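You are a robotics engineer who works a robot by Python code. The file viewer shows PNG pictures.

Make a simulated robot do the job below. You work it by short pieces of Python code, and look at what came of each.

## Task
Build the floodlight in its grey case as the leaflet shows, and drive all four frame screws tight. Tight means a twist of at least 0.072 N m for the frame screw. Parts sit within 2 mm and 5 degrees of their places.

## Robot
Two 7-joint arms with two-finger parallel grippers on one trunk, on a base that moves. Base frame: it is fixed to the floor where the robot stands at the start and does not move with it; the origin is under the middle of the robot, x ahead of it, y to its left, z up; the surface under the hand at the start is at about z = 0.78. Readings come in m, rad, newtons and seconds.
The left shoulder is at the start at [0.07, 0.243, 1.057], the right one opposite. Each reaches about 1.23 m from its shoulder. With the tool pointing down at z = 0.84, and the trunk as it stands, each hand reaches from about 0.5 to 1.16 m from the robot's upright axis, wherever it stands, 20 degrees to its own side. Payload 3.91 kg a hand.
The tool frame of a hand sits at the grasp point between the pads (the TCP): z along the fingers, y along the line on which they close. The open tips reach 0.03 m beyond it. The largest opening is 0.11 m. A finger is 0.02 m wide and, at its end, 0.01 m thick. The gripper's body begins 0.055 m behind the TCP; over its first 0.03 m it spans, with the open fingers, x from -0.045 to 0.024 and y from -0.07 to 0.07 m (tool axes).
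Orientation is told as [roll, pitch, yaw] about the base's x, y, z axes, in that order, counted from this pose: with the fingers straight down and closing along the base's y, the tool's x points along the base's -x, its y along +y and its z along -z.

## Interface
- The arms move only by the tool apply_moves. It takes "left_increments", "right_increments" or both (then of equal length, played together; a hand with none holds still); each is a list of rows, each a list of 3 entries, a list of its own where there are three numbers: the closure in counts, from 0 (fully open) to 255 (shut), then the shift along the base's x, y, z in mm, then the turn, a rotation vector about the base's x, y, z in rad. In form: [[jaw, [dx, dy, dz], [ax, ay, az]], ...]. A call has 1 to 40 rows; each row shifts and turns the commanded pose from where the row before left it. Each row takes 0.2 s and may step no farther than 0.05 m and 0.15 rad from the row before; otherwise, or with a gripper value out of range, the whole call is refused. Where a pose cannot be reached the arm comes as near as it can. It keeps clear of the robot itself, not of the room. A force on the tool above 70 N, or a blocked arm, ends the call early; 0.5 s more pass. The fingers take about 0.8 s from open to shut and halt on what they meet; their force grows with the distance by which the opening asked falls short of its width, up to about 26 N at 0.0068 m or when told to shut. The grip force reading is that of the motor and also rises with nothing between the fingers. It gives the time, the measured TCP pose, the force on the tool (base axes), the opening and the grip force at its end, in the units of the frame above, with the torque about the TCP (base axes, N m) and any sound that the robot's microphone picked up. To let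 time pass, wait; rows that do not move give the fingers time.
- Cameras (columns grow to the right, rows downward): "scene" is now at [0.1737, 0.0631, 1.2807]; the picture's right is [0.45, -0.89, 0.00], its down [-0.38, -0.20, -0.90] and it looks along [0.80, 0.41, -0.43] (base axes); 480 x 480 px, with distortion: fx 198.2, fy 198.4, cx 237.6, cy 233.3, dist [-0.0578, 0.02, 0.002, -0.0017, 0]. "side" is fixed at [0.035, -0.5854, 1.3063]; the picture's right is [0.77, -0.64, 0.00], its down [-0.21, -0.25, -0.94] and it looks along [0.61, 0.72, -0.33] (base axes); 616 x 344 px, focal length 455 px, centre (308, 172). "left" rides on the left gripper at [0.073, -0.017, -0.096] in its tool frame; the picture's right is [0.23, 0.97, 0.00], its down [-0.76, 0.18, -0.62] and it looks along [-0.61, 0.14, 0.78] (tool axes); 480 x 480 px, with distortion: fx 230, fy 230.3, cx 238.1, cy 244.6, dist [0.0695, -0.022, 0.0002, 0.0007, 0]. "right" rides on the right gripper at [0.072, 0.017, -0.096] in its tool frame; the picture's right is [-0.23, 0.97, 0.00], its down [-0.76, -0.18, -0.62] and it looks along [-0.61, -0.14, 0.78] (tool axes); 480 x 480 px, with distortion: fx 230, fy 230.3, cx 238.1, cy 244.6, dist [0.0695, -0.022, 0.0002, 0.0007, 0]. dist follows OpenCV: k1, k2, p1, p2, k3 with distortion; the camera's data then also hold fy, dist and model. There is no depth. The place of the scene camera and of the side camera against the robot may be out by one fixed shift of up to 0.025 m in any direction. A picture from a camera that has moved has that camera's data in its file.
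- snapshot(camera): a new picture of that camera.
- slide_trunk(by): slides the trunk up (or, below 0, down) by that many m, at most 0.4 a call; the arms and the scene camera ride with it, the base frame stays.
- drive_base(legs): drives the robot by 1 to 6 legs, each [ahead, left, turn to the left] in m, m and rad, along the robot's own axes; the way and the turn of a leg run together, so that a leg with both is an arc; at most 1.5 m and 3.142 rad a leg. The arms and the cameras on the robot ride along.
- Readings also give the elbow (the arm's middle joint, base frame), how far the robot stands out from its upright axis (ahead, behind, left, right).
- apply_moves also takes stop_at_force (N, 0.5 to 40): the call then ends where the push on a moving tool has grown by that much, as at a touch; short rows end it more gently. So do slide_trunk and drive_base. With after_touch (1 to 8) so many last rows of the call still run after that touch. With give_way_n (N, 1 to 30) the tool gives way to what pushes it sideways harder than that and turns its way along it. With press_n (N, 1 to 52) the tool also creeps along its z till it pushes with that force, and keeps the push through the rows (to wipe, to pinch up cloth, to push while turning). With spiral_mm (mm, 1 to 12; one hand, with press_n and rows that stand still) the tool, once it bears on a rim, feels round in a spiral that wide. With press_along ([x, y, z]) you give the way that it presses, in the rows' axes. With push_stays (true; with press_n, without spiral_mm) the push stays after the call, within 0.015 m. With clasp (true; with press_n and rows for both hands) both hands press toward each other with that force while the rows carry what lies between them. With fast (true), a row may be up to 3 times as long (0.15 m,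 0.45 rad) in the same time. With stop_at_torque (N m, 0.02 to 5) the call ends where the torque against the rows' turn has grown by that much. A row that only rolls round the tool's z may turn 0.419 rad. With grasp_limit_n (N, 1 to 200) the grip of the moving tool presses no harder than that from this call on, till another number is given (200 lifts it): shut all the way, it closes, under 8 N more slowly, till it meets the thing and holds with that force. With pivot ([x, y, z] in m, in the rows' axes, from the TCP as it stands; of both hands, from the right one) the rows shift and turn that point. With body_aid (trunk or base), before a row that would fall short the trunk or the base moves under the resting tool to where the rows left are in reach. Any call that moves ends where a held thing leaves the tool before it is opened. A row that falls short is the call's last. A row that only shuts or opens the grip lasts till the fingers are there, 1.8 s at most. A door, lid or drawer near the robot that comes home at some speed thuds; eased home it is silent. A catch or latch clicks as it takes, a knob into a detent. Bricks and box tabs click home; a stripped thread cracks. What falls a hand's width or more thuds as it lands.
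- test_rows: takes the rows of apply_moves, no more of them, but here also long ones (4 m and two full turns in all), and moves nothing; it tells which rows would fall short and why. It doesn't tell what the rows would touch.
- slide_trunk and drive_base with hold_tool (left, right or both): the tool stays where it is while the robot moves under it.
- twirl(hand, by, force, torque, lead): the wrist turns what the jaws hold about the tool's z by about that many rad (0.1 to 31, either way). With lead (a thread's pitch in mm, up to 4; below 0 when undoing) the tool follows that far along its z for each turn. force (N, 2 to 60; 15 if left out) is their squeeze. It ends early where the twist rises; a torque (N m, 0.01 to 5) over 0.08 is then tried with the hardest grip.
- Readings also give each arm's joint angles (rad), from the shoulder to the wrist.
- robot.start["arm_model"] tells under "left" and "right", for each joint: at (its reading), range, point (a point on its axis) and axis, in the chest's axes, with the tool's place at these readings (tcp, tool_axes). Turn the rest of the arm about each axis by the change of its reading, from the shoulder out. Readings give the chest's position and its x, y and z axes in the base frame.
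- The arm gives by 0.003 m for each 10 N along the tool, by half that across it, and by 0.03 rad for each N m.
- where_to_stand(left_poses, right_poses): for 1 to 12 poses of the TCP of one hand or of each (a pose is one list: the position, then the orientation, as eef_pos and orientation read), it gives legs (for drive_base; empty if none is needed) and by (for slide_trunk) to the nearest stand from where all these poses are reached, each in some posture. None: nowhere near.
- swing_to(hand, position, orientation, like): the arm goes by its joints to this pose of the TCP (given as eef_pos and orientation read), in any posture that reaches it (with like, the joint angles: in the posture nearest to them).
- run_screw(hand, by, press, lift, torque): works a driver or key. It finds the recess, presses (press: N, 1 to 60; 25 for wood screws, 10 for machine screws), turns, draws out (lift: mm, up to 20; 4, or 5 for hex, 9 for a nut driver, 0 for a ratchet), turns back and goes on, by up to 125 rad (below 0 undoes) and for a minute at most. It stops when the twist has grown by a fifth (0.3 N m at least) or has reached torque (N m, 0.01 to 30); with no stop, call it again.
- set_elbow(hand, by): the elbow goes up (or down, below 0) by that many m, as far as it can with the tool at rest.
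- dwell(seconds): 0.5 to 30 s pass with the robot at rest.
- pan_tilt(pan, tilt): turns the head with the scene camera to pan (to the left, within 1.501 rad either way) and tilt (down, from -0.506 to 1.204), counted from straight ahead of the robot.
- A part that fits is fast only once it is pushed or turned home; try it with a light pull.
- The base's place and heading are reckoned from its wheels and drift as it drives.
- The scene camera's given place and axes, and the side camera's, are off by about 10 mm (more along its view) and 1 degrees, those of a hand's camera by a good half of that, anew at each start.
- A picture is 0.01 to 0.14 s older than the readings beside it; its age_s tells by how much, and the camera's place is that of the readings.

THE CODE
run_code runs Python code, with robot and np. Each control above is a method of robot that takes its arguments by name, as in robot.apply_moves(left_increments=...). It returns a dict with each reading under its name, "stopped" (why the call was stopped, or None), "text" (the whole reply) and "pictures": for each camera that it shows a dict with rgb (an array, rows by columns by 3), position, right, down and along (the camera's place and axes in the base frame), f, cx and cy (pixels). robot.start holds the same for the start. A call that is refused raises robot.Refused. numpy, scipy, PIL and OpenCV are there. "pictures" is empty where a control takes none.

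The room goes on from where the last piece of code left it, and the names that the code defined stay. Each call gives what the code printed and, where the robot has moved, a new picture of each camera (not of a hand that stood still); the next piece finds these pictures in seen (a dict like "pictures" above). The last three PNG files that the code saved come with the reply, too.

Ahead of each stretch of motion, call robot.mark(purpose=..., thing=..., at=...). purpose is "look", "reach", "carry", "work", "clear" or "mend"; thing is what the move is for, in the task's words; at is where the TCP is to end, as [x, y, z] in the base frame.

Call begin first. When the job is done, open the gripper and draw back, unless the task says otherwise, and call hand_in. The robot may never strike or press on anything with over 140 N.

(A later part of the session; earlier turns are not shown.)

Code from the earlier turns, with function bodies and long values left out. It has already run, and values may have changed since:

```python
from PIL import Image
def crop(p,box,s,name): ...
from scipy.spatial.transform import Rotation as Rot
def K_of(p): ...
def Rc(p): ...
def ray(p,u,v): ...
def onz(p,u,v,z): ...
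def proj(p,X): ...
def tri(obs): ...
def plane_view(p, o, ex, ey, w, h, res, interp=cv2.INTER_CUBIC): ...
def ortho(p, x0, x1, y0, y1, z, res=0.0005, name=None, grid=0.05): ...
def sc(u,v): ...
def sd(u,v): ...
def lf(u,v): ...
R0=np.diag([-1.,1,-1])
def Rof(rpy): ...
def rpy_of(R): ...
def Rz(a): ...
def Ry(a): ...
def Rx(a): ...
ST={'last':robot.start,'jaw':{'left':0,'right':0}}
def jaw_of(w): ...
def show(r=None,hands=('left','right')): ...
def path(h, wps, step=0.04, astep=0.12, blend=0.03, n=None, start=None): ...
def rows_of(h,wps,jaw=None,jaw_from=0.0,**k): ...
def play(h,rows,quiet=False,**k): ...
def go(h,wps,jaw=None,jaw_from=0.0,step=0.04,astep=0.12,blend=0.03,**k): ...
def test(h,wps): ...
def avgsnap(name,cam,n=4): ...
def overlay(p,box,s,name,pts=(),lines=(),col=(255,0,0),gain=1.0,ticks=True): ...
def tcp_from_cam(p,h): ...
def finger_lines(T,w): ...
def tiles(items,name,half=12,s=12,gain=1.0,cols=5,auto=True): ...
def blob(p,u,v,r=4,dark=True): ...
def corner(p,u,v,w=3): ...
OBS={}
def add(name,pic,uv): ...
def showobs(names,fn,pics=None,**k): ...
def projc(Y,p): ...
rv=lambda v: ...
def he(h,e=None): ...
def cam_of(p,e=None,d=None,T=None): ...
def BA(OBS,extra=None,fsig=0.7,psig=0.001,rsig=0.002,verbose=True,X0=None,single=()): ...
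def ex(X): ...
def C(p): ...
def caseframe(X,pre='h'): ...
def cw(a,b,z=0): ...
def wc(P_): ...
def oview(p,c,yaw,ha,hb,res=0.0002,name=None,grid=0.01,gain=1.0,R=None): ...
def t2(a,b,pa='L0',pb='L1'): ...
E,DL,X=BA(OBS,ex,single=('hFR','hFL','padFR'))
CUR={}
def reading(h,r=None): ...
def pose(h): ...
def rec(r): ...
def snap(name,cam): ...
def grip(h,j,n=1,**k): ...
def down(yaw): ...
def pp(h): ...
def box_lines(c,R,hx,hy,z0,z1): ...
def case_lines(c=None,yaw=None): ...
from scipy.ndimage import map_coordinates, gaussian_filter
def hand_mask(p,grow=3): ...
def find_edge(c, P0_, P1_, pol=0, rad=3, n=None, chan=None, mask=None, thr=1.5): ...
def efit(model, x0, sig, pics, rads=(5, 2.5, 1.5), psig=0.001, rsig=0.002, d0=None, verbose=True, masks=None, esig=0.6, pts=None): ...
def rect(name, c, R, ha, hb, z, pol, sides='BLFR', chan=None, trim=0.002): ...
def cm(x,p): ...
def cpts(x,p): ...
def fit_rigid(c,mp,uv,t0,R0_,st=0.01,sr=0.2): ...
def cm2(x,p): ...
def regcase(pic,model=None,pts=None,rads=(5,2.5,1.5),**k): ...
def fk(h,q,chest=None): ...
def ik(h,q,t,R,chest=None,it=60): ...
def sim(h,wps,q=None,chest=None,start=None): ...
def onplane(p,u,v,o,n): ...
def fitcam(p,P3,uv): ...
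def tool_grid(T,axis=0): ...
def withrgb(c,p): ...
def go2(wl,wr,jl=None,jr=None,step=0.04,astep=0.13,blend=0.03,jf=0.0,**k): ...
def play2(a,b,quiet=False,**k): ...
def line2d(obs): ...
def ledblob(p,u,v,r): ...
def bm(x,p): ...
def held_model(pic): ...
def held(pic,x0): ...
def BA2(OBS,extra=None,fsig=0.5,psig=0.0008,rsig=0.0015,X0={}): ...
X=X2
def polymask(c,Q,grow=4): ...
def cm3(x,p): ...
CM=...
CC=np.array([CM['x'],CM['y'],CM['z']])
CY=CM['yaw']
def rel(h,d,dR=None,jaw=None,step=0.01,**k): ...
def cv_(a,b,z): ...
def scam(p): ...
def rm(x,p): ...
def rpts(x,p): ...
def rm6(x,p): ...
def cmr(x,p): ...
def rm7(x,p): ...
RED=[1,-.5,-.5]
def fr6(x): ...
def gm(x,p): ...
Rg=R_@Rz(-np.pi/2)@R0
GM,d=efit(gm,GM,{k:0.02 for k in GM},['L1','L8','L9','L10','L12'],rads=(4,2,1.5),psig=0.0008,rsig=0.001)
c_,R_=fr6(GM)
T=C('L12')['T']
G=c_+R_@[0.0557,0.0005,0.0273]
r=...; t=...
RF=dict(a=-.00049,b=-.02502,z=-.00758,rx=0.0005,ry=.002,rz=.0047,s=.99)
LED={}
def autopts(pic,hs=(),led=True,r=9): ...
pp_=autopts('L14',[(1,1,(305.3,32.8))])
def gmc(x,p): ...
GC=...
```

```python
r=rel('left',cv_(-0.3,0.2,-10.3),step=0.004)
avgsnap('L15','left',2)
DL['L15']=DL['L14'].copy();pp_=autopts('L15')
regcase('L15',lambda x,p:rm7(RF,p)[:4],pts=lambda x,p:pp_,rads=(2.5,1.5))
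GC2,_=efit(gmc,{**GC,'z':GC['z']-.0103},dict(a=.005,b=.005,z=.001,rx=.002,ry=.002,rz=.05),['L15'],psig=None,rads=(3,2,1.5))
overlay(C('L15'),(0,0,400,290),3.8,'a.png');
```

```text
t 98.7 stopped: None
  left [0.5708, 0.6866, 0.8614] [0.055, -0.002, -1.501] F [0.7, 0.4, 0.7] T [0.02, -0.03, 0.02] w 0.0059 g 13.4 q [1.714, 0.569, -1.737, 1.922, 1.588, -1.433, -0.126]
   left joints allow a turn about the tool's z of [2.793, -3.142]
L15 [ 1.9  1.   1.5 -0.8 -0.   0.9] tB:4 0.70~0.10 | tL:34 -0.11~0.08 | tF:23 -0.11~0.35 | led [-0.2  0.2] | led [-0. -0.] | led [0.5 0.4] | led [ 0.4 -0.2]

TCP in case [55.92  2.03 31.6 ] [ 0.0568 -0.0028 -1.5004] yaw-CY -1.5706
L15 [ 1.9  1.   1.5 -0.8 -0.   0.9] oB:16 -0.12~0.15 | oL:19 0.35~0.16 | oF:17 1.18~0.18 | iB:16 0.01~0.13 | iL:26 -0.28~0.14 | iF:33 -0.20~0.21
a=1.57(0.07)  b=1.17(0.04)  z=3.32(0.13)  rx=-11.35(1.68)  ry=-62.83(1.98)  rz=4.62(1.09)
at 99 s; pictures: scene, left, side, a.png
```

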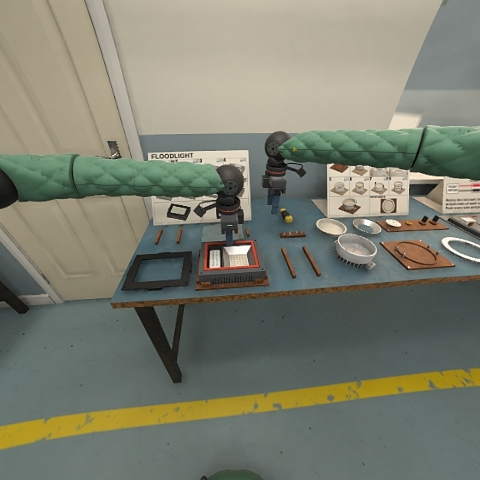

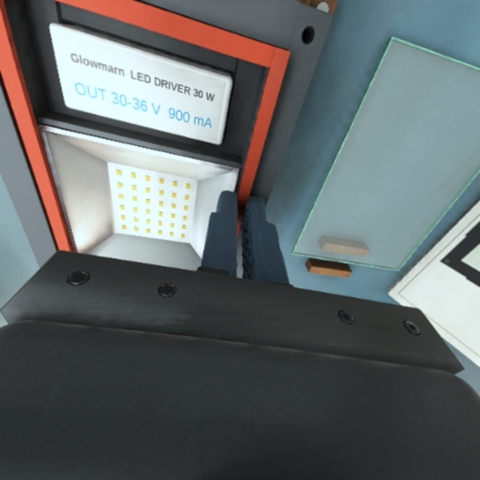

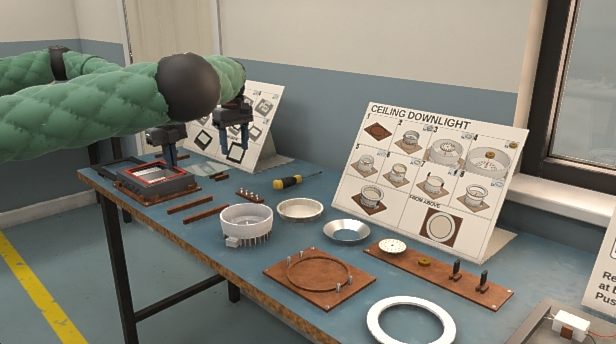

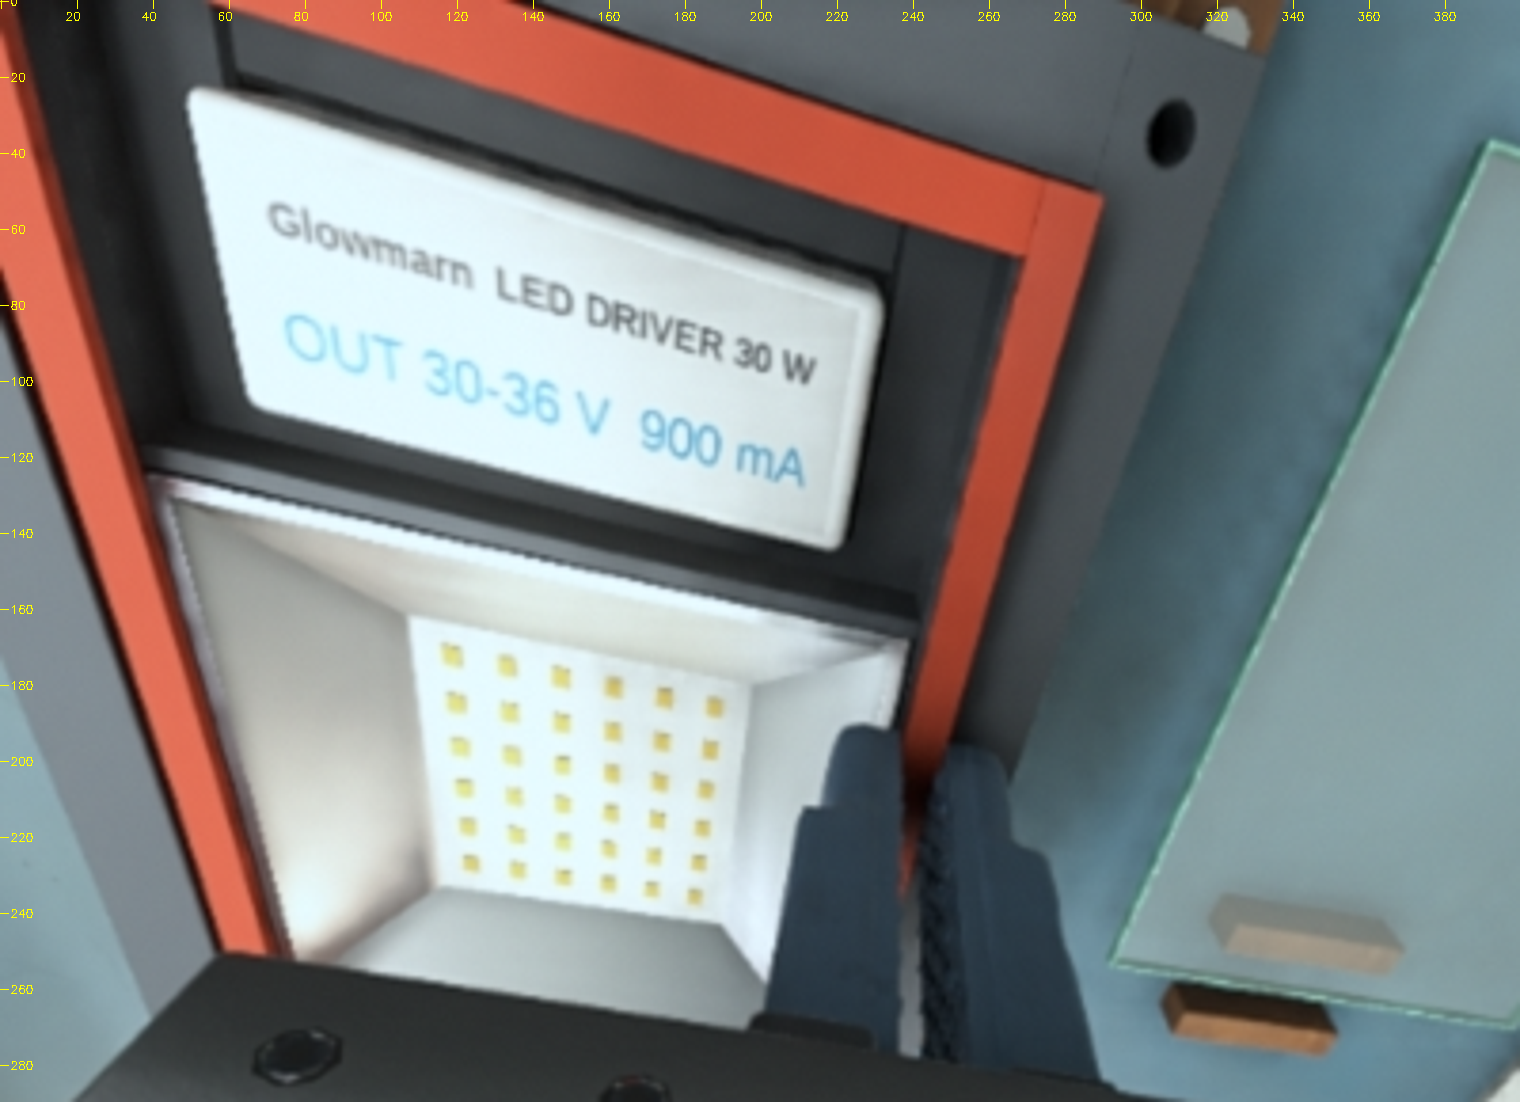

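```python
r=play('left',[[ST['jaw']['left'],list(cv_(-0.5,-0.9,-1.3)*1000),[0,0,-0.002]],[ST['jaw']['left'],list(cv_(-1.3,-0.2,0)*1000),[0,0,0]]])
avgsnap('L16','left',2)
DL['L16']=DL['L15'].copy();pp_=autopts('L16')
regcase('L16',lambda x,p:rm7(RF,p)[1:2],pts=lambda x,p:pp_,rads=(2.5,1.5))
GC2,_=efit(gmc,{**GC,'z':GC['z']-.0093},dict(a=.005,b=.005,z=.001,rx=.002,ry=.002,rz=.05),['L16'],psig=None,rads=(3,2,1.5))
overlay(C('L16'),(0,0,400,290),3.8,'a.png')
if abs(GC2['a'])<.0006 and abs(GC2['b'])<.001:
    robot.mark(purpose='clear',thing='gasket',at=list(cw(0.055,0,0.06)))
    r=grip('left',jaw_of(0.018))
    avgsnap('L17','left',2);overlay(C('L17'),(0,0,400,290),3.8,'b.png')
```

```text
t 99.3 stopped: None
  left [0.568, 0.6854, 0.8606] [0.06, -0.004, -1.501] F [3.5, 1.1, 6.8] T [0.06, -0.12, -0.02] w 0.006 g 13.8 q [1.712, 0.567, -1.737, 1.925, 1.585, -1.433, -0.12]
   left joints allow a turn about the tool's z of [2.793, -3.142]
L16 [ 0.9  1.8  0.1 -1.6 -0.4 -0.8] tL:34 -0.10~0.07 | led [-0.2  0.2] | led [-0.2  0.1] | led [0.2 0.4] | led [-0.1 -0.1]

TCP in case [54.43  0.78 30.67] [ 0.0589 -0.0034 -1.5011] yaw-CY -1.5713
L16 [ 0.9  1.8  0.1 -1.6 -0.4 -0.8] oB:16 -0.13~0.13 | oL:19 0.38~0.14 | oF:17 1.21~0.23 | iB:16 -0.01~0.14 | iL:26 -0.24~0.11 | iF:33 -0.17~0.36
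a=0.20(0.07)  b=-0.06(0.04)  z=2.24(0.14)  rx=-12.30(1.69)  ry=-63.15(1.98)  rz=3.39(1.12)
t 100.8 stopped: None
  left [0.5681, 0.685, 0.8603] [0.059, 0.001, -1.501] F [0.4, 1.1, 0.0] T [0.04, 0.01, 0.01] w 0.0183 g 0.3 q [1.714, 0.565, -1.737, 1.925, 1.583, -1.435, -0.119]
   left_mean force [0.25, 0.62, 1.27]
   right_mean force [0.02, 0.37, 0.02]
   left joints allow a turn about the tool's z of [2.793, -3.142]
at 101 s; pictures: scene, left, side, a.png, b.png
```

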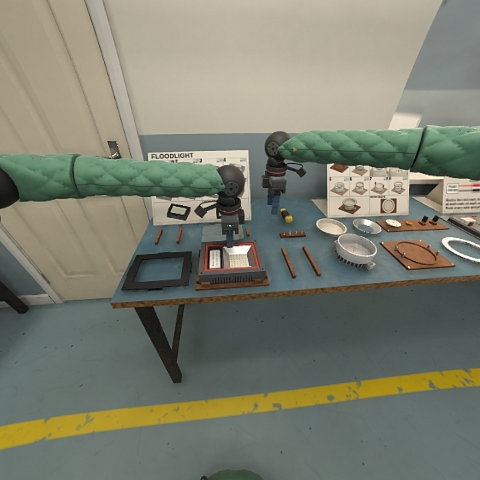

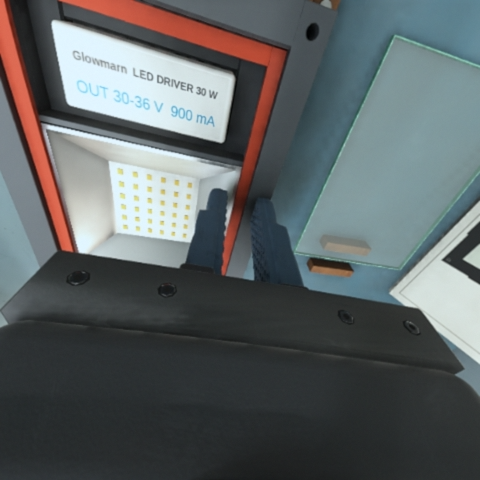

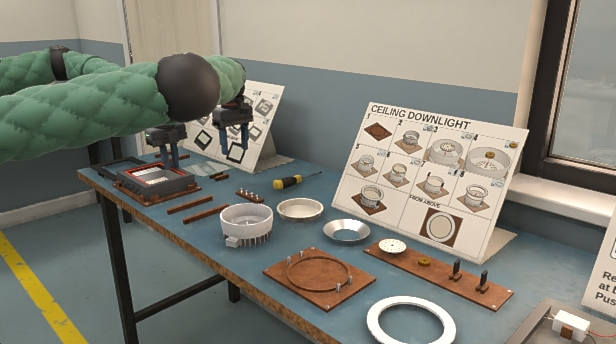

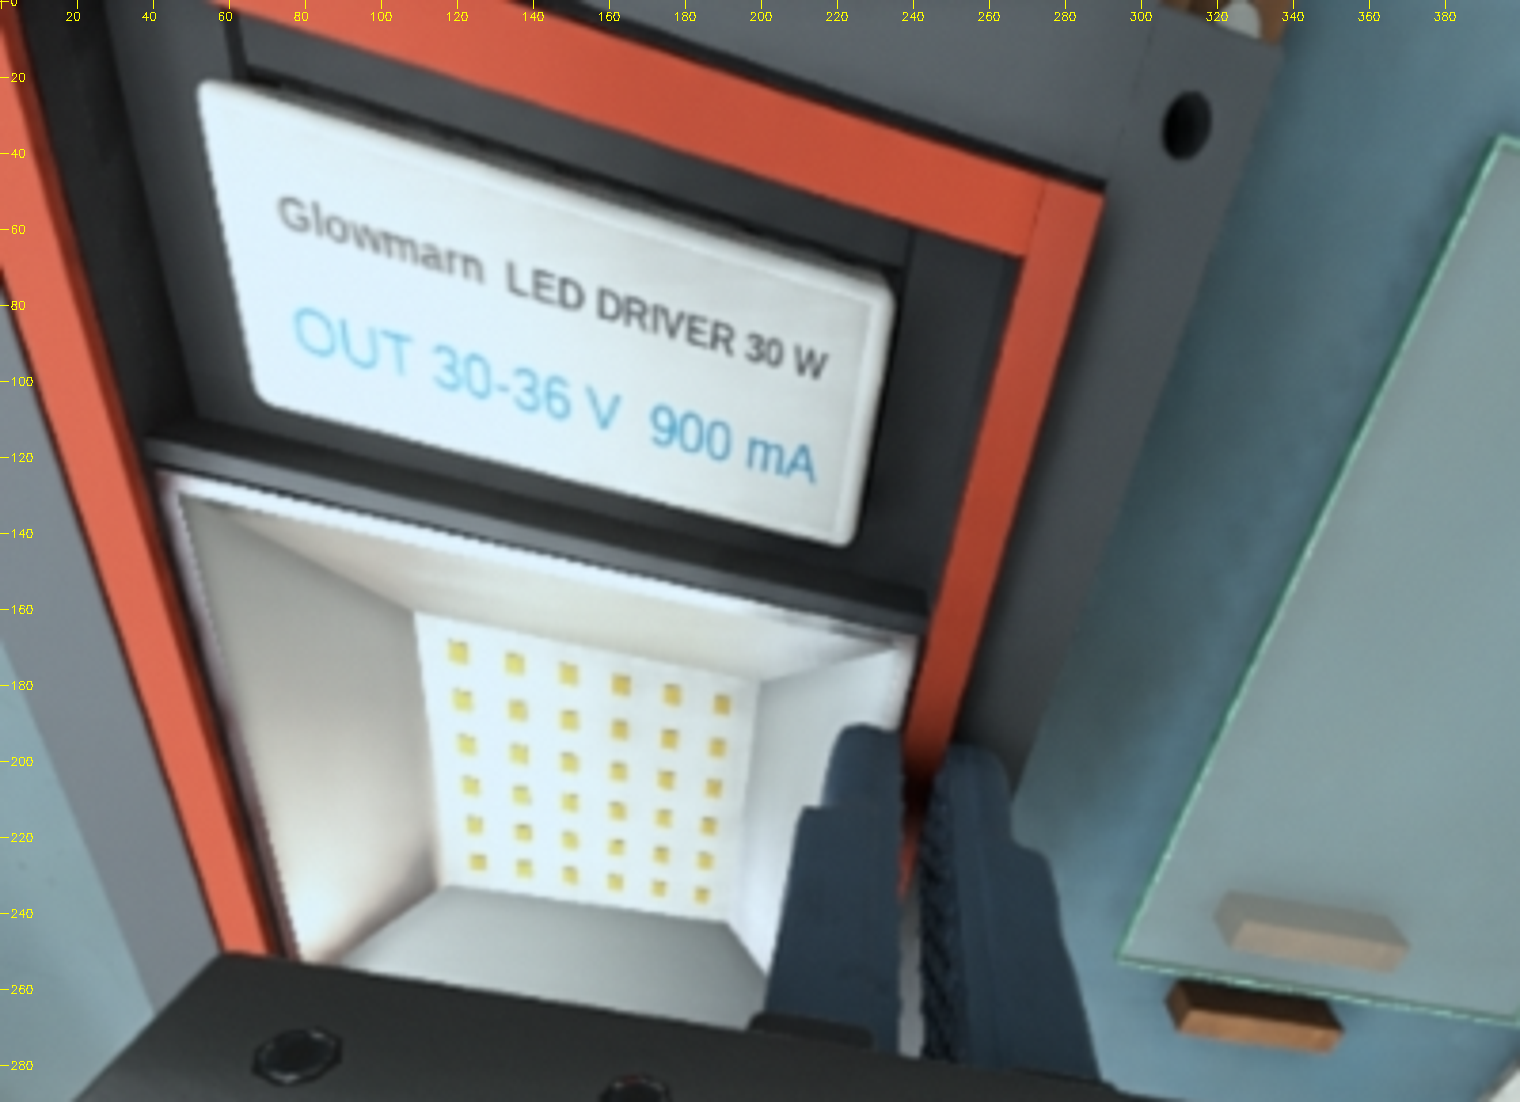

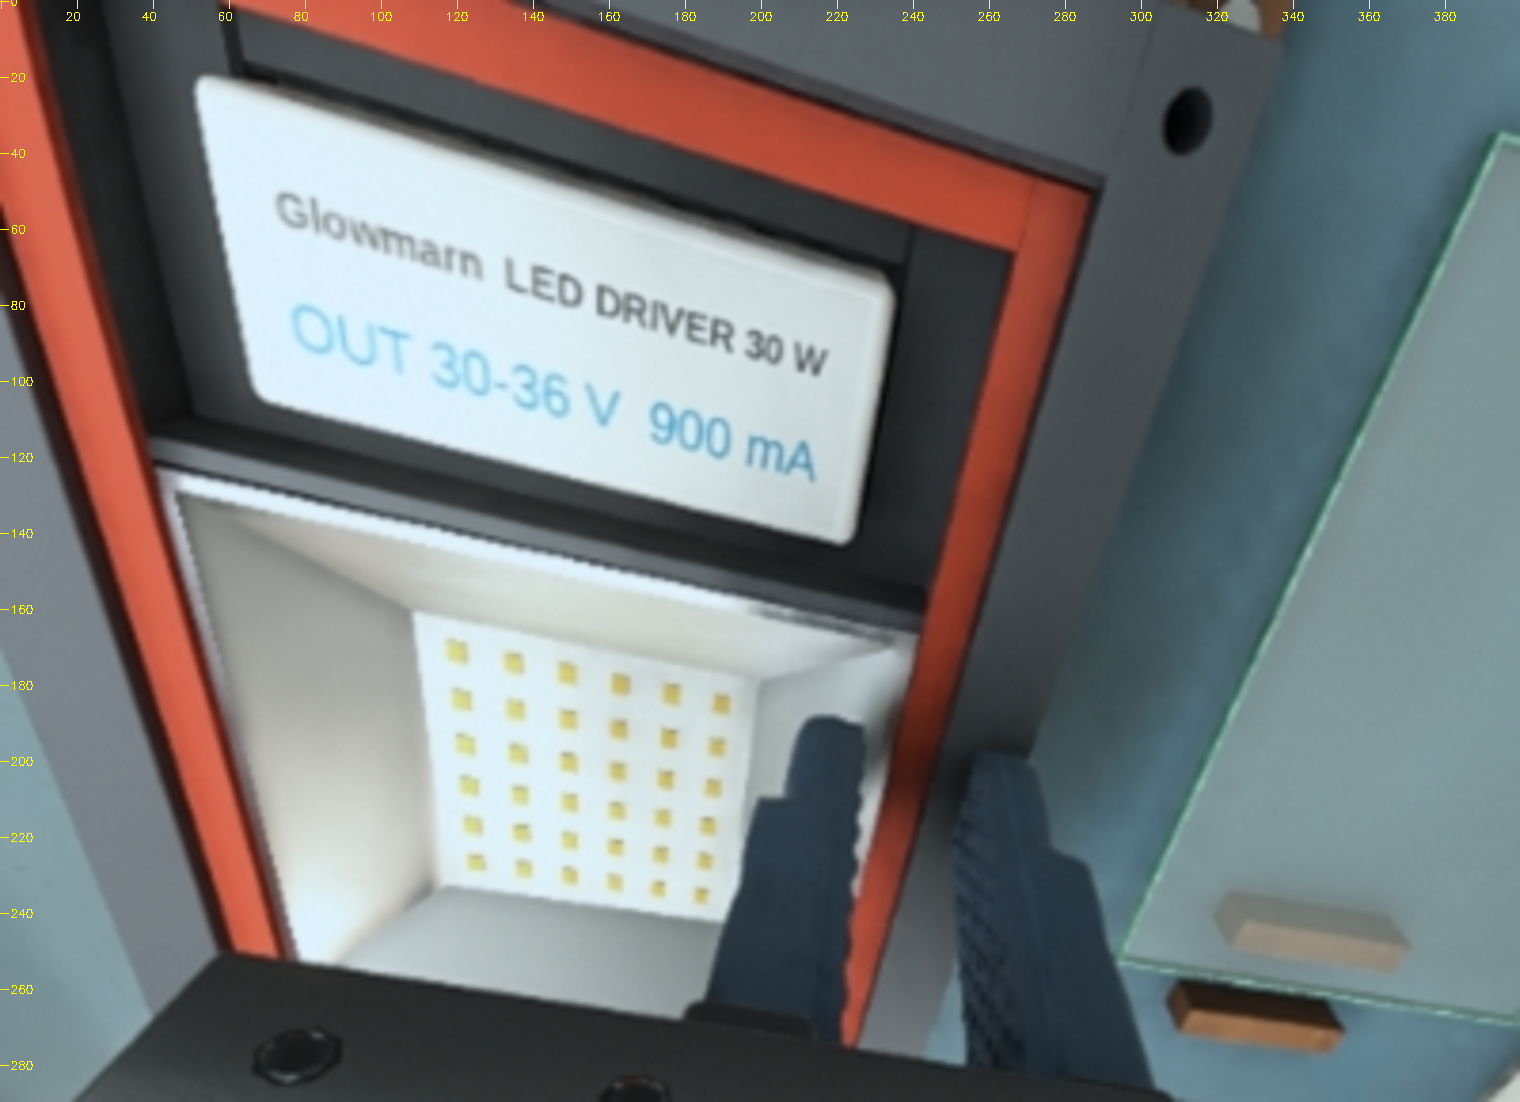

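```python
DL['L17']=DL['L16'].copy();pp_=autopts('L17',[(1,1,(312.4,31.3))])
regcase('L17',lambda x,p:rm7(RF,p)[1:2]+cmr(x,p)[:3],pts=lambda x,p:pp_,rads=(1.5,1))
GC3,_=efit(gmc,dict(a=0,b=0,z=-.005,rx=0,ry=0,rz=0),dict(a=.005,b=.005,z=.005,rx=.05,ry=.05,rz=.05),['L17'],psig=None,rads=(3,2,1.5))
avgsnap('R17','right',3)
def ridge(c,P0_,P1_,rad=2.5,mask=None):
    n=30;t=(np.arange(n)+.5)/n;Q=np.array(P0_)+t[:,None]*(np.array(P1_)-P0_);Y=(Q-c['position'])@Rc(c);ok=(Y[:,2]>0.02)&(np.hypot(Y[:,0],Y[:,1])<1.55*Y[:,2])
    u=proj(c,Q);d=proj(c,Q+1e-3*(np.array(P1_)-P0_))-u;d/=np.linalg.norm(d,axis=1)[:,None]+1e-12;nr=np.c_[d[:,1],-d[:,0]];g=c['rgb'][:,:,1].astype(float);s=np.arange(-rad-2,rad+2.01,0.125);out=[]
    for i in range(n):
        if not ok[i] or not(3<u[i,0]<476 and 3<u[i,1]<476) or (mask is not None and mask[int(u[i,1]),int(u[i,0])]): continue
        pr=np.mean([map_coordinates(g,(u[i]+k*d[i]+s[:,None]*nr[i]).T[::-1],order=1,mode='nearest') for k in np.linspace(-3,3,7)],0)
        gr=-gaussian_filter(pr-pr.mean(),6,order=2,mode='nearest')*64;j=16+np.argmax(gr[16:-16])
        if gr[j]>5 and 16<j<len(s)-17: out.append((t[i],*(u[i]+s[j]*nr[i]),*nr[i]))
    return np.array(out).reshape(-1,5)
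_fe=find_edge
def find_edge(c,P0_,P1_,pol=0,rad=3,n=None,chan=None,mask=None,thr=1.5):
    return ridge(c,P0_,P1_,rad,mask) if pol==2 else _fe(c,P0_,P1_,pol,rad,n,chan,mask,thr)
def glm(x,p):
    c,R=fr6(x);return rect('g',c,R,x['ga'],x['gb'],0,2)
GL=dict(x=.698,y=.716,z=.790,yaw=.06,ry=0,rx=-.11,ga=.059,gb=.0795)
GL,d=efit(glm,GL,{k:0.02 for k in GL},['L1','L3','L8','L10','L14','L17','R7','R17'],rads=(3,2,1.5),psig=0.0007,rsig=0.001)
overlay(cam_of('L17',None,d['L17']),(270,20,480,290),4,'a.png',lines=[s[1:3] for s in glm(GL,0)])
overlay(cam_of('R17',None,d['R17']),(180,170,480,290),5,'b.png',lines=[s[1:3] for s in glm(GL,0)])
c_,R_=fr6(GL)
for s in(1,-1): print(c_+R_@[0,s*GL['gb'],0])
for uv in((231.3,224.8),(271.3,217.6),(271.3,223.5),(233.4,230.4)): print('rail',Rz(-GL['yaw'])@(onz(cam_of('R17',None,d['R17']),*uv,0.794)-c_))
```

```text
L17 [ 0.1  0.3 -0.3 -1.8  0.   1.4] tL:34 -0.14~0.10 | recB:34 -0.02~0.16 | recL:16 -0.00~0.06 | recF:21 -0.12~0.07 | led [0.1 0.2] | led [0.  0.2] | led [0.4 0.4] | led [ 0.2 -0.1] | h [-0.4 -0. ]

TCP in case [54.38  0.31 30.05] [ 0.0582 -0.0021 -1.5008] yaw-CY -1.5710
L17 [ 0.1  0.3 -0.3 -1.8  0.   1.4] oB:33 -0.13~0.09 | oL:20 0.24~0.09 | oF:25 0.01~0.53 | iB:22 0.22~0.13 | iL:26 -0.14~0.10 | iF:33 0.02~0.40
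a=-0.09(0.22)  b=-0.26(0.04)  z=-2.99(0.43)  rx=-17.35(2.81)  ry=-24.27(13.30)  rz=0.87(1.03)
L1 [-0.4 -1.2  1.2 -0.7 -0.3 -0.2] gB:18 -0.18~0.27 | gL:14 -0.24~0.44 | gF:30 -0.07~0.22 | gR:30 -0.25~0.10
L3 [-0.3 -0.   0.   0.   0.1  0. ] gB:1 0.25~0.00 | gR:11 -0.00~0.12
L8 [-0.7 -1.   0.2 -0.4  0.2 -0.4] gL:24 -0.00~0.09 | gF:8 -0.10~0.06
L10 [ 0.2  0.6 -0.2  0.2 -0.1  0.1] gB:18 -0.01~0.07 | gL:29 -0.00~0.14
L14 [ 1.8  0.5 -0.7 -0.1  0.4  0.1] gB:21 0.12~0.12 | gL:18 -0.01~0.09 | gF:30 0.13~0.10 | gR:30 0.00~0.11
L17 [ 0.4  0.4 -0.4  0.1 -0.1  0.1] gB:19 -0.01~0.10 | gL:15 0.00~0.04 | gF:29 0.00~0.09 | gR:29 -0.00~0.12
R7 [-0.2  1.2  0.5  0.3 -0.3  0.4] gB:17 0.02~0.06 | gF:14 -0.01~0.11 | gR:16 0.06~0.09
R17 [-0.9 -0.5 -0.7 -0.3  0.2  0.3] gB:7 0.12~0.09 | gF:3 0.01~0.16 | gR:28 0.02~0.56
x=698.71(0.32)  y=716.66(0.28)  z=790.28(0.43)  yaw=57.48(1.39)  ry=-0.93(2.96)  rx=-99.76(2.54)  ga=58.50(0.17)  gb=78.67(0.15)
[0.6942 0.7948 0.7824]
[0.7032 0.6385 0.7981]
rail [ 0.018  -0.1087  0.0037]
rail [-0.0293 -0.1084  0.0037]
rail [-0.0282 -0.1004  0.0037]
rail [ 0.0174 -0.1003  0.0037]
at 101 s; pictures: a.png, b.png
```

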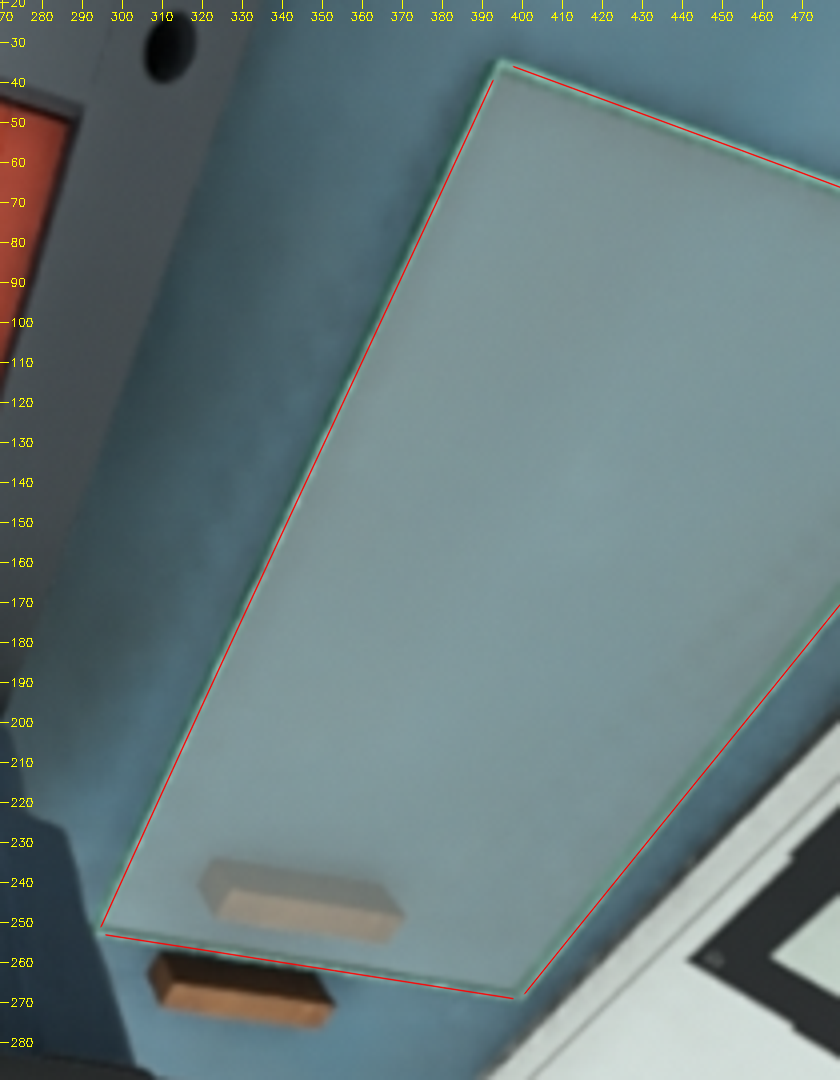

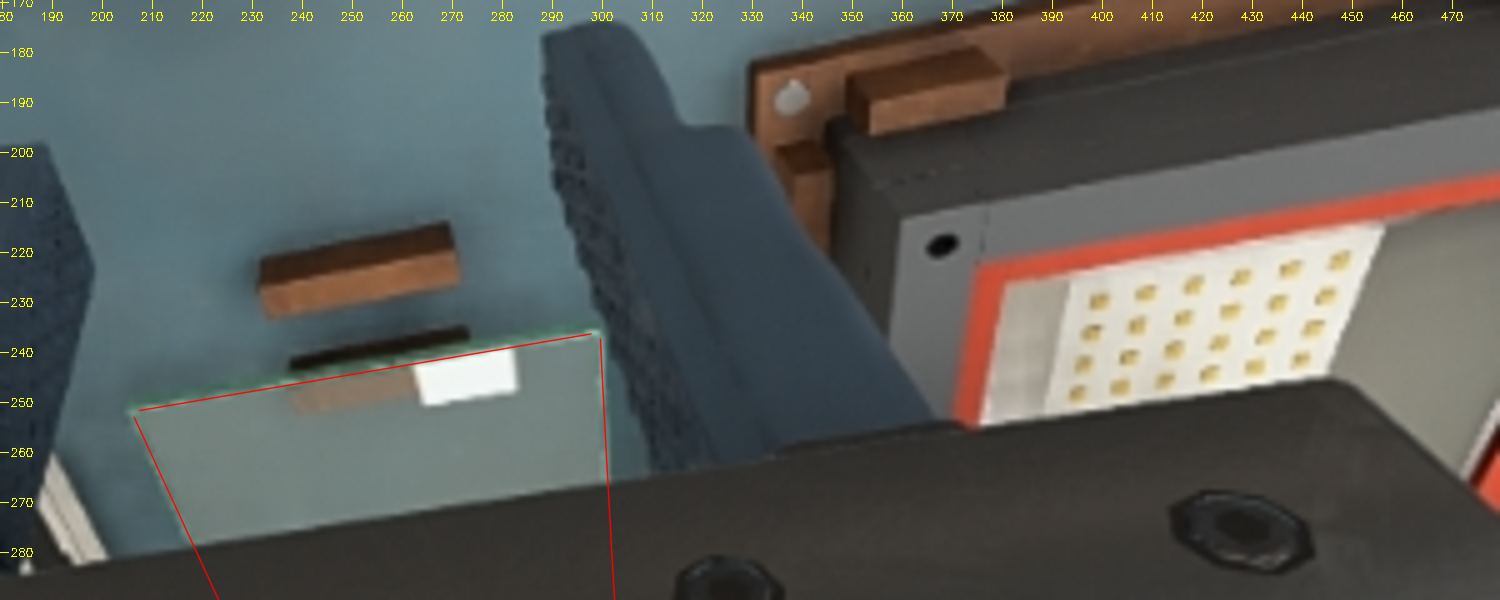

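```python
add('hBR','R17',blob('R17',368,218.3,4))
pp_=[('h',cw(CM['ha'],-CM['hb']),OBS['hBR']['R17']),('s4',X['s4'],(254,72.5))]
regcase('R17',lambda x,p:[],pts=lambda x,p:pp_[:1]+autopts('R17')[1:2],rads=(1.5,))
def gmt(x,p):
    c=cw(x['a'],x['b'],x['z']);R=Rz(CY)@rv([x['rx'],x['ry'],x['rz']])
    if p=='R17': return rect('i',c,R,x['ia'],x['ia']+.02,0,-1,'BR',chan=RED)
    return rect('i',c,R,x['ia'],x['ia']+.02,0,-1,'BL',chan=RED)+rect('i',c,R,x['ia'],x['ia']+.02,-x['t'],-1,'F',chan=RED)+rect('o',c,R,x['ia']+.007,x['ia']+.027,0,1,'BLF',chan=RED)
efit(gmt,dict(a=0,b=0,z=-.0035,rx=0,ry=0,rz=0,t=.0025,ia=.052),dict(a=.002,b=.002,z=.003,rx=.05,ry=.05,rz=.05,t=.001,ia=.0003),['L17','R17'],psig=None,rads=(2,1.5))
c_,R_=fr6(GL);Y=Rz(GL['yaw'])
eL=c_+R_@[0,.0792,-.003];eR=c_+R_@[0,-.0792,-.003];print(eL,eR)
RL=Y@Rx(-0.03)@Rz(-np.pi/2)@R0;RR_=Y@Rx(0.03)@Rz(np.pi/2)@R0
TIP=np.array([-.0097,0,.03])
GLt=eL-RL@TIP;GRt=eR-RR_@TIP;print(GLt,GRt)
t,R=pose('left')
wl=[(t+[0,0,0.025],None),(GLt+Y@[-0.01,0.0,0.07],RL),(GLt+Y@[0,0.004,0.008],None)]
wr=[(GRt+Y@[0,-0.01,0.05],RR_),(GRt+Y@[0,-0.004,0.008],None)]
n=len(rows_of('left',wl,step=0.035));a=rows_of('left',wl,jaw_of(.07),0.15,n=n,step=0.035);b=rows_of('right',wr,jaw_of(.07),n=n,step=0.035)
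ea=[[a[-1][0],[0,-4,70],[0,0,0]],[a[-1][0],[-184,-35,0],[0,0,0]]];eb=[[b[-1][0],[0,4,55],[0,0,0]],[b[-1][0],[-184,-35,0],[0,0,0]]]
tt=robot.test_rows(left_increments=a+ea,right_increments=b+eb);print(tt['text'])
if 'every row' in tt['text']:
    robot.mark(purpose='reach',thing='glass',at=list(GRt))
    r=play2(a,b)
    avgsnap('L18','left',3);avgsnap('R18','right',3)
    GL,d=efit(glm,GL,{k:0.02 for k in GL},['L3','L8','L10','L14','L17','R7','L18','R18'],rads=(3.5,2,1.5),psig=0.0008,rsig=0.001);DL['L18']=d['L18'];DL['R18']=d['R18']
    c_,R_=fr6(GL)
    for k,s in(('L18',1),('R18',-1)):
        T=C(k)['T'];print(k,Y.T@(T[0]+T[1]@TIP-(c_+R_@[0,s*.0792,-.003]))*1000,rpy_of(T[1]))
    overlay(C('L18'),(0,100,480,310),3.2,'a.png',lines=[s[1:3] for s in glm(GL,0)]);overlay(C('R18'),(0,100,480,310),3.2,'b.png',lines=[s[1:3] for s in glm(GL,0)])
```

```text
R17 [-0.6 -1.4 -0.  -0.2  0.2  0.7] h [-0.1  0.1] | led [ 0.1 -0.1]

TCP in case [ 173.78 -164.98   92.09] [-0.0016  0.0031  1.6361] yaw-CY 1.5659
L17 [ 0.1  0.3 -0.3 -1.8  0.   1.4] iB:22 -0.25~0.15 | iL:26 -0.01~0.08 | iF:33 0.21~0.44 | oB:33 0.13~0.17 | oL:20 0.02~0.14 | oF:24 -0.07~0.48
R17 [-0.6 -1.4 -0.  -0.2  0.2  0.7] iB:8 0.11~0.05 | iR:25 0.01~0.08
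a=0.22(0.10)  b=-0.47(0.08)  z=-3.71(0.14)  rx=-17.36(2.94)  ry=5.74(3.97)  rz=1.35(0.94)  t=1.67(0.19)  ia=52.44(0.08)
[0.6942 0.795  0.7794] [0.7033 0.6377 0.7952]
[0.6936 0.8056 0.8091] [0.7039 0.6271 0.8249]
every row is in reach
t 103.8 stopped: None
  left [0.6926, 0.8104, 0.8179] [-0.001, -0.031, -1.521] F [0.1, 0.6, 0.2] T [-0.03, 0.0, 0.01] w 0.0701 g 0.1 q [1.635, 0.675, -1.733, 1.665, 1.616, -1.412, -0.51]
  right [0.7051, 0.6251, 0.8327] [-0.003, -0.031, 1.629] F [-0.2, -0.3, -0.1] T [-0.03, 0.0, -0.02] w 0.0694 g 0.1 q [1.723, 0.456, -1.833, 1.55, -1.422, 1.347, 2.543]
   left joints allow a turn about the tool's z of [2.443, -3.491]
   right joints allow a turn about the tool's z of [0.524, -5.411]
L3 [-0.2 -0.5 -0.4 -0.1  0.   0. ] gB:1 0.11~0.00 | gR:11 0.02~0.08
L8 [-0.7 -1.   0.3 -0.3  0.2 -0.3] gL:24 -0.00~0.08 | gF:8 -0.00~0.06
L10 [ 0.4  0.7 -0.1  0.2 -0.1  0.1] gB:18 0.01~0.07 | gL:29 0.01~0.15
L14 [ 1.4  0.3 -0.3 -0.2  0.3  0.3] gB:21 0.11~0.12 | gL:18 -0.00~0.03 | gF:30 0.06~0.10 | gR:30 -0.01~0.13
L17 [-0.1  0.3  0.1  0.  -0.1  0.1] gB:19 -0.01~0.08 | gL:15 0.00~0.05 | gF:29 0.00~0.09 | gR:29 -0.00~0.12
R7 [-0.5  0.4  0.7  0.3 -0.5  0.1] gB:17 -0.12~0.05 | gF:14 -0.14~0.10 | gR:16 -0.01~0.09
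L18 [-0.4 -0.1 -0.2  0.  -0.  -0.1] gB:2 0.11~0.00 | gL:18 -0.00~0.16
R18 [ 0.1 -0.1 -0.1 -0.   0.  -0. ] gB:3 -0.01~0.00 | gR:18 -0.01~0.19
x=698.83(0.34)  y=716.30(0.32)  z=790.08(0.45)  yaw=58.54(1.47)  ry=-2.05(3.23)  rx=-98.52(2.63)  ga=58.65(0.21)  gb=79.02(0.17)
L18 [-0.3809  5.2156  6.905 ] [-0.0012 -0.0298 -1.5191]
R18 [ 0.9095 -2.6655  7.1297] [-0.0012 -0.0302  1.6298]
at 104 s; pictures: scene, right, left, side, a.png, b.png
```

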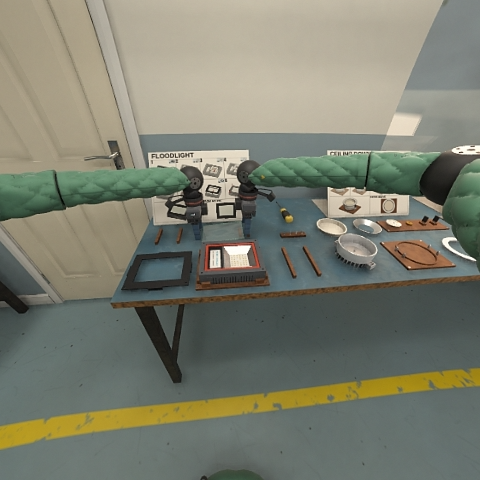

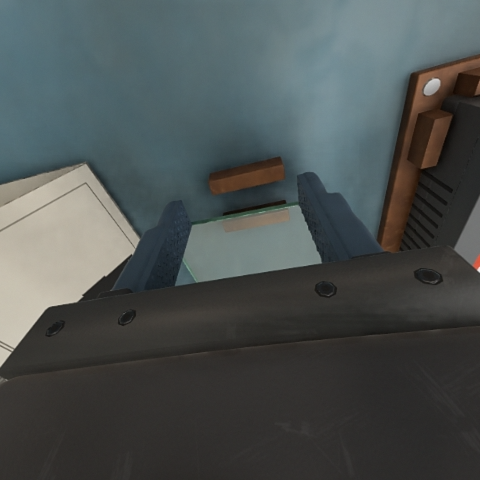

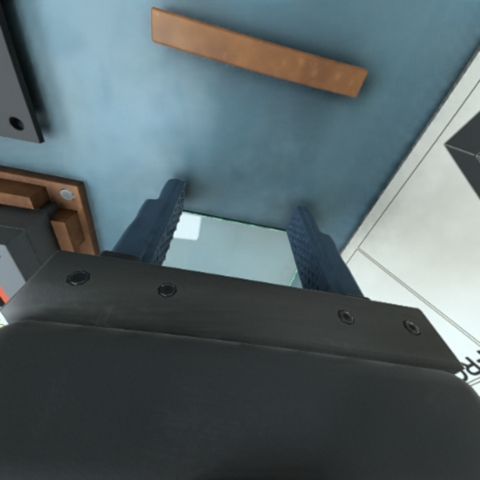

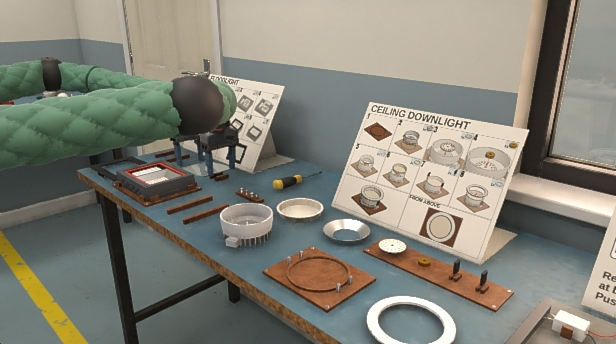

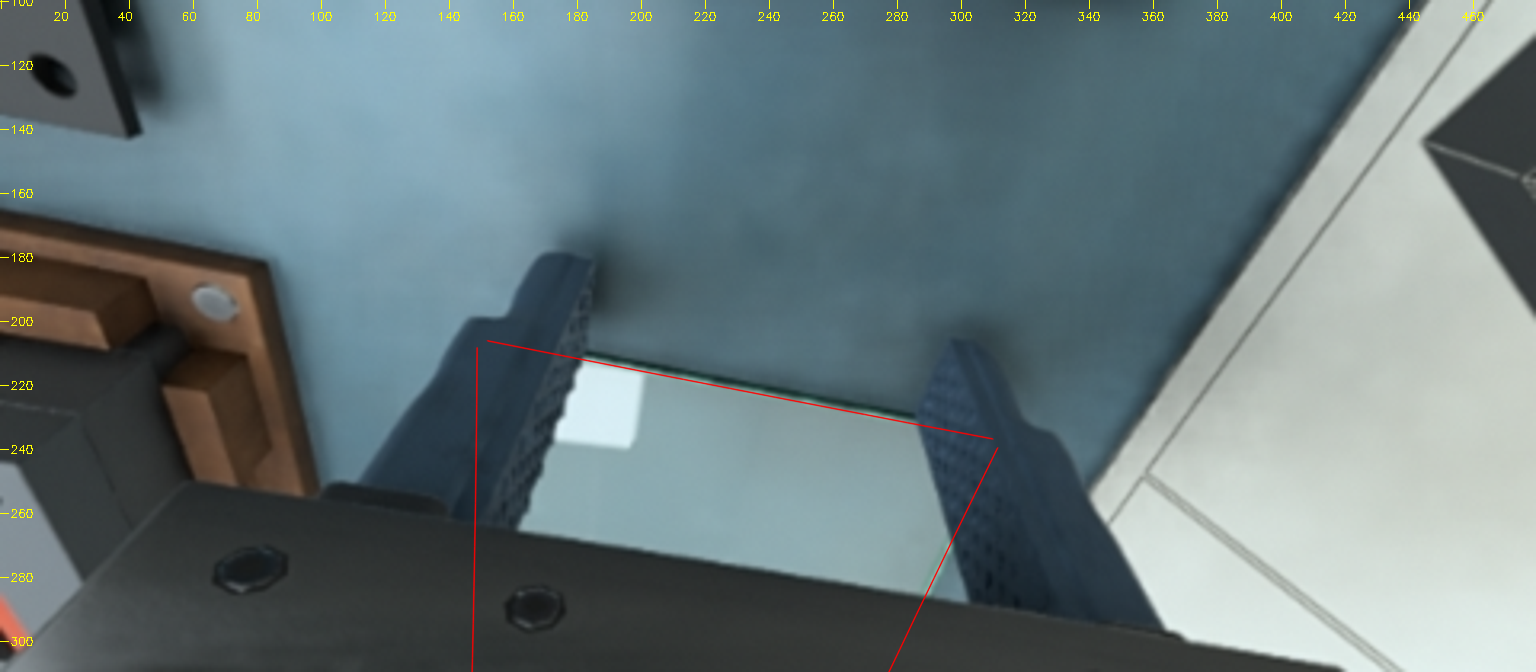

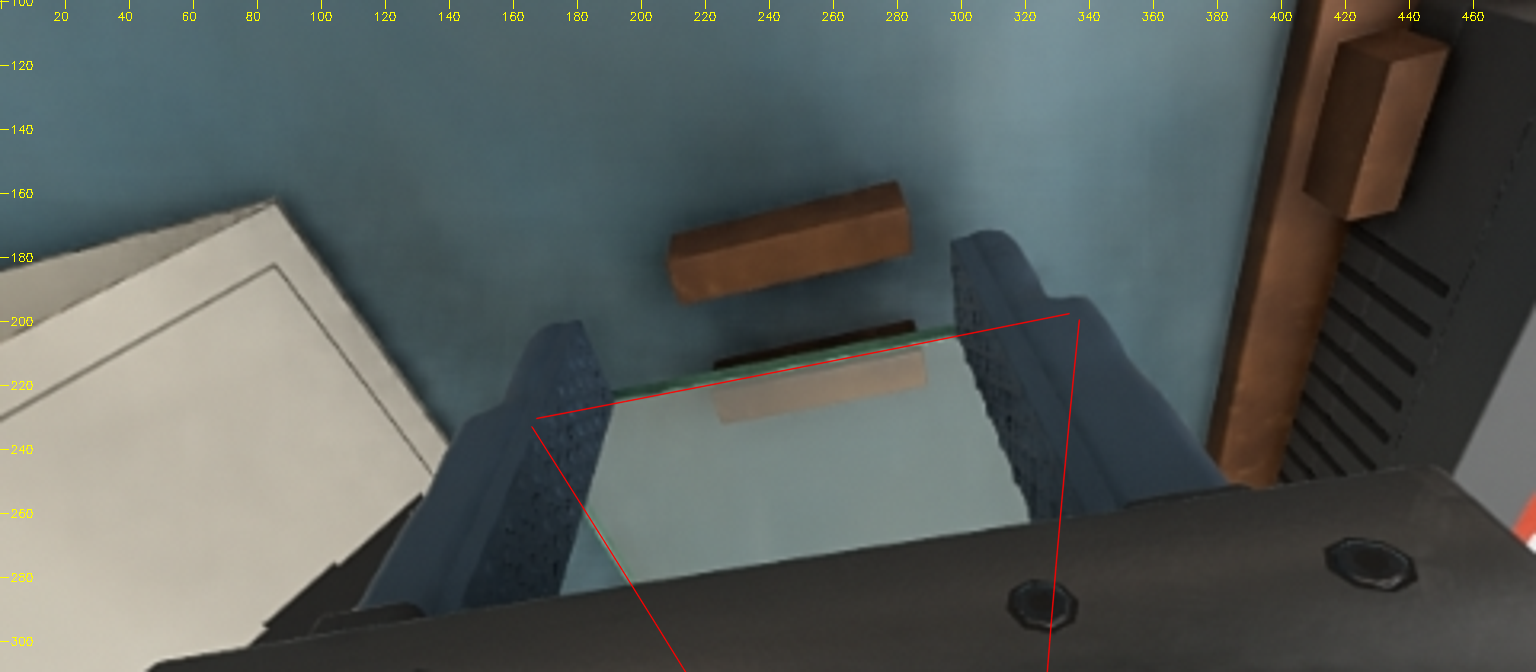

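```python
def gmt2(x,p):
    o=gmt(x,p)
    if p=='R17': o+=rect('rim',CC,Rz(CY),CM['ra'],CM['rb'],0,1,'BR',chan=RED)
    else: o=[s for s in o if s[0] in('iL','oL','iB','oB')]
    return o
efit(gmt2,dict(a=0,b=0,z=-.0041,rx=0,ry=0,rz=0,t=.002,ia=.0524),dict(a=.002,b=.002,rz=.05,ia=.0003),['L17','R17'],psig=None,rads=(2,1.5))
ims=[oview(C(k),cw(0,0,-.0041),CY,0.075,0.095,0.00025,None) for k in('L17','R17')]
Image.fromarray(np.hstack(ims)).save('a.png')
```

```text
L17 [ 0.1  0.3 -0.3 -1.8  0.   1.4] iB:22 -0.38~0.19 | iL:26 0.07~0.08 | oB:34 0.23~0.10 | oL:19 -0.12~0.11
R17 [-0.6 -1.4 -0.  -0.2  0.2  0.7] iB:8 -0.46~0.13 | iR:26 -0.11~0.12 | rimB:8 0.13~0.04 | rimR:26 -0.12~0.08
a=0.76(0.10)  b=0.11(0.08)  rz=1.87(1.02)  ia=51.83(0.08)
at 104 s; pictures: a.png
```

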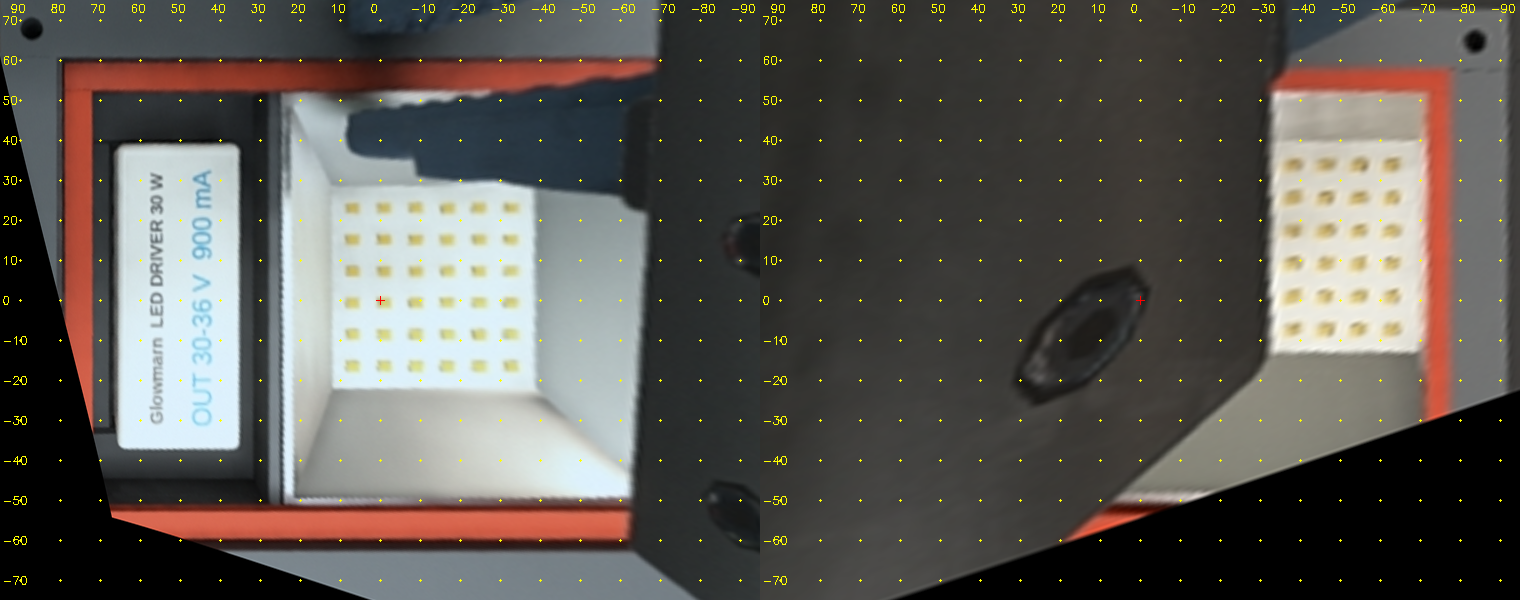

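```python
Y=Rz(GL['yaw']);J=jaw_of(.07)
def row(j,v,rot=(0,0,0),F=None): return [int(j),[float(x) for x in (np.eye(3) if F is None else F)@np.array(v,float)],[float(x) for x in rot]]
a=[row(J,[0.2,-1.7,-2],[0,0,0.003],Y),row(J,[0.2,-1.6,-2],[0,0,0.003],Y)]+[row(J,[0,0,-1.0])]*7
b=[row(J,[-0.45,0.4,-2],F=Y)]*2+[row(J,[0,0,-1.8])]*2+[row(J,[0,0,0])]*5
r=play2(a,b,stop_at_force=2.5)
avgsnap('L19','left',3);avgsnap('R19','right',3)
for k,n,uv in(('L19','nBL',(66,196)),('R19','nBR',(438,88))): print(proj(C(k),X[n]))
_,d=efit(glm,GL,{},['L19','R19'],rads=(3.5,2,1.5),psig=0.0008,rsig=0.001);DL.update(d)
for k,s in(('L19',1),('R19',-1)):
    T=C(k)['T'];print(k,Y.T@(T[0]+T[1]@TIP-(c_+R_@[0,s*.0792,-.003]))*1000,rpy_of(T[1]))
Image.fromarray(np.vstack([overlay(C(k),(140,165,340,255),7.5,None) for k in('L19','R19')])).save('a.png')
```

```text
t 105.5 stopped: stopped in row 6 (left hand): the force on the tool changed by as much as was asked; the commanded pose now lies on the row's line, as far along as the tool got
  left [0.6926, 0.8066, 0.8105] [0.0, -0.032, -1.509] F [-0.6, -0.2, 1.6] T [0.04, -0.06, 0.05] w 0.0701 g 0.1 q [1.627, 0.668, -1.742, 1.66, 1.607, -1.398, -0.496]
  right [0.7018, 0.6247, 0.825] [-0.003, -0.031, 1.629] F [-0.4, -0.3, 1.4] T [0.04, -0.05, -0.02] w 0.0694 g 0.0 q [1.712, 0.456, -1.84, 1.553, -1.433, 1.335, 2.548]
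   left joints allow a turn about the tool's z of [2.443, -3.491]
   right joints allow a turn about the tool's z of [0.524, -5.411]
   stopped in row 6 (left hand) the force on the tool changed by as much as was asked; the commanded pose now lies on the row's line, as far along as the tool got
[[ 59.3068 190.8127]]
[[452.9803  86.0058]]
L19 [-0.1  1.2 -0.8  0.1 -0.  -0.1] gL:17 -0.01~0.26
R19 [ 0.  -0.8 -0.5 -0.  -0.   0. ] gB:1 0.01~0.00 | gR:18 0.01~0.17

L19 [-1.3652  1.4577  0.3789] [-0.0002 -0.0309 -1.5088]
R19 [ 0.0299 -1.9287 -2.1523] [-0.0015 -0.0303  1.6325]
at 106 s; pictures: scene, right, left, side, a.png
```

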